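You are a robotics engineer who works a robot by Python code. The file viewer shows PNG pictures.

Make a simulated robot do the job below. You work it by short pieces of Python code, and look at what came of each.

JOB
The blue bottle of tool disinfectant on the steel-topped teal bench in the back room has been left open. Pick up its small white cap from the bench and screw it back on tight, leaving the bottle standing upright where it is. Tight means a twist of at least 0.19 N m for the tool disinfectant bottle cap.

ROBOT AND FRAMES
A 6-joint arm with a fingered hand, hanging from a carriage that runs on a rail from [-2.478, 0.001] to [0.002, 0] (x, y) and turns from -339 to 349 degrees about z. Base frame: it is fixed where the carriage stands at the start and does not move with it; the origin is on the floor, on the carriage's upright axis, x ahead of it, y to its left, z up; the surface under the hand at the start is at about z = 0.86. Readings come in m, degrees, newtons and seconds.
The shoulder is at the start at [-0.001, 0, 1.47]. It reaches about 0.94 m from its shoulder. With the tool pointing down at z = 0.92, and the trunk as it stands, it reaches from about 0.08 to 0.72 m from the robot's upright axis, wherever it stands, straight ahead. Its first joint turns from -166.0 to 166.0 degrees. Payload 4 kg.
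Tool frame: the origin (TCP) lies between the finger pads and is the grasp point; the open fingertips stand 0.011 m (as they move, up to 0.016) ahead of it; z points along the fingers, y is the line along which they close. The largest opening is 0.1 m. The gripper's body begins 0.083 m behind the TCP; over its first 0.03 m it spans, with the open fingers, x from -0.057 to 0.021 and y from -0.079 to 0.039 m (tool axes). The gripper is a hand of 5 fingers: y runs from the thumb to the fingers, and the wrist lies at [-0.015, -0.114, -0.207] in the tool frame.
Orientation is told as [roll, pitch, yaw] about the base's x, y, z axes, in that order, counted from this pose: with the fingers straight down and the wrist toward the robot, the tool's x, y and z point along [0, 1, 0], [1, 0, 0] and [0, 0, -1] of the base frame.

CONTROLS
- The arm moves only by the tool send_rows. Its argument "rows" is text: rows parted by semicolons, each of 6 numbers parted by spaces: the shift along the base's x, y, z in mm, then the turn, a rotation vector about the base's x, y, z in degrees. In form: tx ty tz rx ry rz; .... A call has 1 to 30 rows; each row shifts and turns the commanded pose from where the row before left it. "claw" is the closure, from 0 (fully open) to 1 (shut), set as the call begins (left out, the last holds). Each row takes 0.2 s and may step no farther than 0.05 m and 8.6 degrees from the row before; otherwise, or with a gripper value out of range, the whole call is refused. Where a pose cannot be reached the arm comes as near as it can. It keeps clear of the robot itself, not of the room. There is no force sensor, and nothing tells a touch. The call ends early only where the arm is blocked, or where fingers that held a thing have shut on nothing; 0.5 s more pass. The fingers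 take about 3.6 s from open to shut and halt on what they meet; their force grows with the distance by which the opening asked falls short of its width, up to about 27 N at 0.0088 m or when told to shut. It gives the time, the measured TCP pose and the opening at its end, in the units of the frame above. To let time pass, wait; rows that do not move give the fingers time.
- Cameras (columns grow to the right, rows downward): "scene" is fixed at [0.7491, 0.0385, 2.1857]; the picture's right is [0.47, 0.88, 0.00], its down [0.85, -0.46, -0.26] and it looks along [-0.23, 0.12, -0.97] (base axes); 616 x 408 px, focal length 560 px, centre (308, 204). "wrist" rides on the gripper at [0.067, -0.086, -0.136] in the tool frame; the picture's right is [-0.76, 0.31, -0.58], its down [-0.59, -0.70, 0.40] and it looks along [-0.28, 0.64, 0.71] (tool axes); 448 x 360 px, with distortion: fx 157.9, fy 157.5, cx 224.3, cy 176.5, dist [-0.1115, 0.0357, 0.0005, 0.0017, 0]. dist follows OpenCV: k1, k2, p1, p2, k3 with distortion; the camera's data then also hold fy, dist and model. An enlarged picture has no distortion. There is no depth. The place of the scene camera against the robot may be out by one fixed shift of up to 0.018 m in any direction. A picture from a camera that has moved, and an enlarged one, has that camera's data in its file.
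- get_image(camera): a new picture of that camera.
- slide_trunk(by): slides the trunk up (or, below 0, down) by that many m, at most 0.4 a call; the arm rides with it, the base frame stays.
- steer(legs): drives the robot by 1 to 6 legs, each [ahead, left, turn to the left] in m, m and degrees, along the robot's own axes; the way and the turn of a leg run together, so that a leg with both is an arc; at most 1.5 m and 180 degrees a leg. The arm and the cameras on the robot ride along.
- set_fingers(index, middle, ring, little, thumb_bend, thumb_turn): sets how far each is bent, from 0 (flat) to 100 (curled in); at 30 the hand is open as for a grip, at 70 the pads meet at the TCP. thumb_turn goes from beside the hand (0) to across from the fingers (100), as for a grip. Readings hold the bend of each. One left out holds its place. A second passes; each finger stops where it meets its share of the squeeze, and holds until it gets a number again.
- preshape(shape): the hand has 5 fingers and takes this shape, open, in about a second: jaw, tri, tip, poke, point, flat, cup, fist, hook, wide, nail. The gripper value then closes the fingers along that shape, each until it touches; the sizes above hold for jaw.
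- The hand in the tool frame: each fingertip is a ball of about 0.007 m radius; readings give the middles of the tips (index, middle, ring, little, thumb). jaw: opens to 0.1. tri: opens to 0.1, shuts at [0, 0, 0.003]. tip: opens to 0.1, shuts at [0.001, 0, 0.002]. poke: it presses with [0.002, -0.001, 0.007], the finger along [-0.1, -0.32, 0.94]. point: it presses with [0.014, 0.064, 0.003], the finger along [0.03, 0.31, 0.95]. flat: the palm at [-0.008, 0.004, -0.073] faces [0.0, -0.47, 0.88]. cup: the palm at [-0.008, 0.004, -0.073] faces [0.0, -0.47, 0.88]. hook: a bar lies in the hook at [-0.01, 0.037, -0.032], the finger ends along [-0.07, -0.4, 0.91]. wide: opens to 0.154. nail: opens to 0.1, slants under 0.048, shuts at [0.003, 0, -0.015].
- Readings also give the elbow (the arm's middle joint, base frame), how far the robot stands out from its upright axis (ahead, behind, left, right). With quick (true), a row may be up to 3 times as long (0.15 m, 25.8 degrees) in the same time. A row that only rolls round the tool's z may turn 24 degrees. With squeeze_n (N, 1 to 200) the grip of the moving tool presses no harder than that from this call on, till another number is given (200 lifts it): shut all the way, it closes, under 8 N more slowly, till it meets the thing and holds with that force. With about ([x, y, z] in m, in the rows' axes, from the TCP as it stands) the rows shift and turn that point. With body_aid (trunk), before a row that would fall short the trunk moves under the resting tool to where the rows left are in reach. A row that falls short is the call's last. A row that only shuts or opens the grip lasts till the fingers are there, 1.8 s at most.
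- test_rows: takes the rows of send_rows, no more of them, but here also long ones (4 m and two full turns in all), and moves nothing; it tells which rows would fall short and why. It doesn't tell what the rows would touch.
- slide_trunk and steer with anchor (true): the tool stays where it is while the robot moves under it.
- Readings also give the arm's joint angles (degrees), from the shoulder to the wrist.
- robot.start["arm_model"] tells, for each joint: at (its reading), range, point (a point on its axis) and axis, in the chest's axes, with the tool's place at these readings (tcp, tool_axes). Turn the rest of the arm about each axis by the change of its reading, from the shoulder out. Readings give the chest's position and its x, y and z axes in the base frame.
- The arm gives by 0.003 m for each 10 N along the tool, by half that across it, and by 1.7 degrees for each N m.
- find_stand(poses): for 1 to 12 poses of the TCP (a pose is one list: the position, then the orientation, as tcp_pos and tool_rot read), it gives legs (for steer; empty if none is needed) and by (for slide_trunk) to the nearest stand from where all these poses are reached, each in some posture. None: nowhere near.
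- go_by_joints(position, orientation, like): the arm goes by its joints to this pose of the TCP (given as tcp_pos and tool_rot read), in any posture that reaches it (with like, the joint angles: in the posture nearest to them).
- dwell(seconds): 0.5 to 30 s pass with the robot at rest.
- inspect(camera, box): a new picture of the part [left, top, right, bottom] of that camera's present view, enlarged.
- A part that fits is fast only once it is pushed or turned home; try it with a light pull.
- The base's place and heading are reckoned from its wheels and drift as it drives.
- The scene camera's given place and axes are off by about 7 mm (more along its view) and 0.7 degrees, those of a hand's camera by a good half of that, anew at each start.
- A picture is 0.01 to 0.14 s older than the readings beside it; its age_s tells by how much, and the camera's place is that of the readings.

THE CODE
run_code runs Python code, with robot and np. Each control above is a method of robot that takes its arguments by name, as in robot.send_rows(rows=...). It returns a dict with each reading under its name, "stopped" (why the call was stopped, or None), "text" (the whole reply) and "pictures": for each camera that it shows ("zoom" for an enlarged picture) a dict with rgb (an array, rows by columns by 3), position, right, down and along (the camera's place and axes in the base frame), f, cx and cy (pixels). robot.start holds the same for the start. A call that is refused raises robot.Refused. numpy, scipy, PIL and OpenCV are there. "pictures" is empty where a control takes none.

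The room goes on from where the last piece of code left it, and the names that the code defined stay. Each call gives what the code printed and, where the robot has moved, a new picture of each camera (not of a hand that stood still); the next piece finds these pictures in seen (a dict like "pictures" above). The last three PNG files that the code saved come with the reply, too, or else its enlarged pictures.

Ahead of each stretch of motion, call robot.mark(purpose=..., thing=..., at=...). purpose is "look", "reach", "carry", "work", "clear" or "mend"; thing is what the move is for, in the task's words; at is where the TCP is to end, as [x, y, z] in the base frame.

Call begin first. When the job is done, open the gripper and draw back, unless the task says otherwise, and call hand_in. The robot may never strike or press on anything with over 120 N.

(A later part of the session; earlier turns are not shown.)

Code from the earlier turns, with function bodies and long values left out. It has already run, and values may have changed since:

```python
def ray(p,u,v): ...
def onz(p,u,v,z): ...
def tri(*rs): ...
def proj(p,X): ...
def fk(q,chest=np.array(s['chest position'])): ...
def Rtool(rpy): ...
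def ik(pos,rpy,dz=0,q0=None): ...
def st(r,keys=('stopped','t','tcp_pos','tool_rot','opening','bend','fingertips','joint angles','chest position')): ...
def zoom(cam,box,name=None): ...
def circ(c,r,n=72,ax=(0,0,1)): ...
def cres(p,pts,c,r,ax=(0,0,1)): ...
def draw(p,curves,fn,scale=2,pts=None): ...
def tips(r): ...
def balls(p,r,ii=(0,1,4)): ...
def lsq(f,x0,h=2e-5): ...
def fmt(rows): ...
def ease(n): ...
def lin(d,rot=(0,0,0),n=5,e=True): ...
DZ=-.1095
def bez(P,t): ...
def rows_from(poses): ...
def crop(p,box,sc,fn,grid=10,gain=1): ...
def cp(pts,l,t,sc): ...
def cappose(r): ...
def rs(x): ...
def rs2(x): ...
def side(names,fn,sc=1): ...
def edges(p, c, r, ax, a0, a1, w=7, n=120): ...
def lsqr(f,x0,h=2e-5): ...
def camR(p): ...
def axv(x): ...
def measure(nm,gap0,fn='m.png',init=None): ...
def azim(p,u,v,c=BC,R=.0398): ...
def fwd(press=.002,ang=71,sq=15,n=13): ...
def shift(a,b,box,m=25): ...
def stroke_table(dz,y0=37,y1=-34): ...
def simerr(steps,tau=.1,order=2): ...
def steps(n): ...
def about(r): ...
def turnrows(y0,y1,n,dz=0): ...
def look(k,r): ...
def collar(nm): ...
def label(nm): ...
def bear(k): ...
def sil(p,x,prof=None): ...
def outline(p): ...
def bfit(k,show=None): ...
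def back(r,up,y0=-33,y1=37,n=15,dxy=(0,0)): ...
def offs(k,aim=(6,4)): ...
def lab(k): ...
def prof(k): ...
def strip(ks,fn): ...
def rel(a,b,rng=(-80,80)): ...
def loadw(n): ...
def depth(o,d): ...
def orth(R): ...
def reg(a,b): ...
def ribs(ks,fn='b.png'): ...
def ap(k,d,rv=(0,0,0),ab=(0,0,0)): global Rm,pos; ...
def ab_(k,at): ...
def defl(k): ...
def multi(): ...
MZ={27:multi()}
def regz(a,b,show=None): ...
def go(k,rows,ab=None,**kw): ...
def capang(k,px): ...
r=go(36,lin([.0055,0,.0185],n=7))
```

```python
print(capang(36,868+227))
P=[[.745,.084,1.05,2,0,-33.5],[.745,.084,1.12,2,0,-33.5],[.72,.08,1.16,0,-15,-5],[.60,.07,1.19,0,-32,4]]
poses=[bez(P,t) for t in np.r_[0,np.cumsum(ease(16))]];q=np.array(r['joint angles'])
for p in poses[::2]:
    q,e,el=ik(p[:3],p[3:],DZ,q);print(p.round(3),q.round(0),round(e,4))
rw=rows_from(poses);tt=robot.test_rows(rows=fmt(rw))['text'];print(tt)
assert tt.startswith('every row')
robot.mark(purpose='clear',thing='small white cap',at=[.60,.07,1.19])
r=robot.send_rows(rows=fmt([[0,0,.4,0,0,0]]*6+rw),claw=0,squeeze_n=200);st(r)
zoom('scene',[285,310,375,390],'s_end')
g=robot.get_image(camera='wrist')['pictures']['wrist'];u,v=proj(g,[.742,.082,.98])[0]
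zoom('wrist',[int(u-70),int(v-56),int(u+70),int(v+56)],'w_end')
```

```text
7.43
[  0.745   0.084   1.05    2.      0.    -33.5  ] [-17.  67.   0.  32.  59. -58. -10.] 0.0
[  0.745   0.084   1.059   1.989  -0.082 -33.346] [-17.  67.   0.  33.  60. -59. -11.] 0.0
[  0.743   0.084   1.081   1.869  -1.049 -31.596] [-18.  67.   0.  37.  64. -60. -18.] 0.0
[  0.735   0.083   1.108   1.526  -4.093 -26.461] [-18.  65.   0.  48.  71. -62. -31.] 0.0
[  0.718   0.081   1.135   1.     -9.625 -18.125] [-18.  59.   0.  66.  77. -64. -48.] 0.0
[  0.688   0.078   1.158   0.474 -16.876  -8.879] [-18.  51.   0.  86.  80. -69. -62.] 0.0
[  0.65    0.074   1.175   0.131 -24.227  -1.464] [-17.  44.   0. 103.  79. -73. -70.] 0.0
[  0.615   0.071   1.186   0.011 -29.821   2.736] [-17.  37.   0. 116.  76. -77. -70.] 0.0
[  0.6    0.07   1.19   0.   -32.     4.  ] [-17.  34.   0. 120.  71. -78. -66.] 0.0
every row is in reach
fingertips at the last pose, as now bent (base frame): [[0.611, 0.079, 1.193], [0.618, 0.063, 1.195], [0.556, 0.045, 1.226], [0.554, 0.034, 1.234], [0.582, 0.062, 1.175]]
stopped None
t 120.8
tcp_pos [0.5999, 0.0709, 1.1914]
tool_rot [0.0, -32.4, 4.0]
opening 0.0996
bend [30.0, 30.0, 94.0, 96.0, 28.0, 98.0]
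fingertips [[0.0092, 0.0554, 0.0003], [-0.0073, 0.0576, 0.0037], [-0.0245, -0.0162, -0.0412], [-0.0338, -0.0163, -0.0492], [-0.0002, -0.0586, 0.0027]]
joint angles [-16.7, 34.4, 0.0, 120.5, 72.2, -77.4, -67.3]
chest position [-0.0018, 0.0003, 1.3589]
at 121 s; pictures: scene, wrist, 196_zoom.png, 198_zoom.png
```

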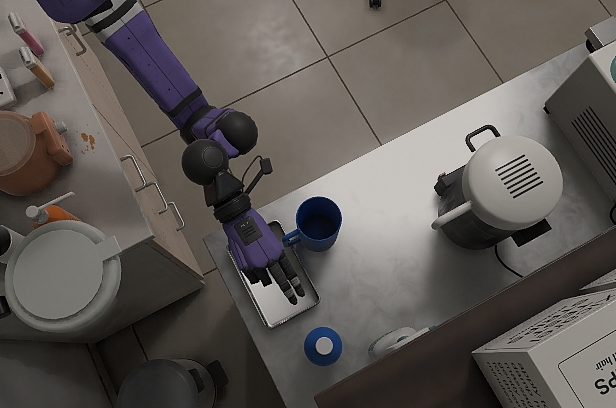

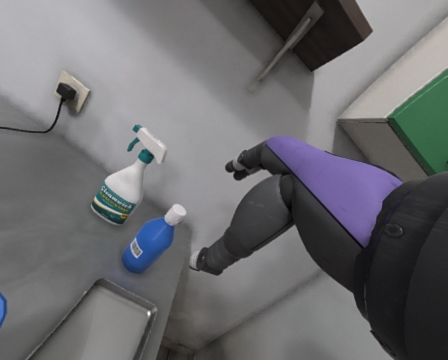

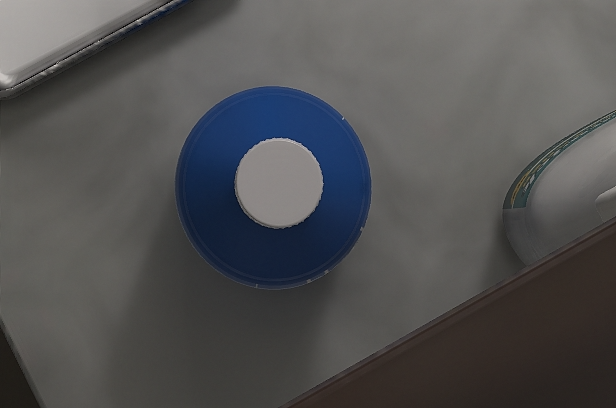

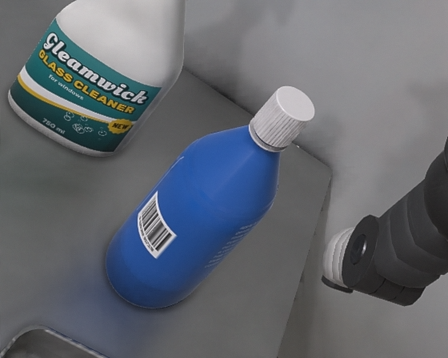

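Request:
hand_in()

```text
Handed in.
```

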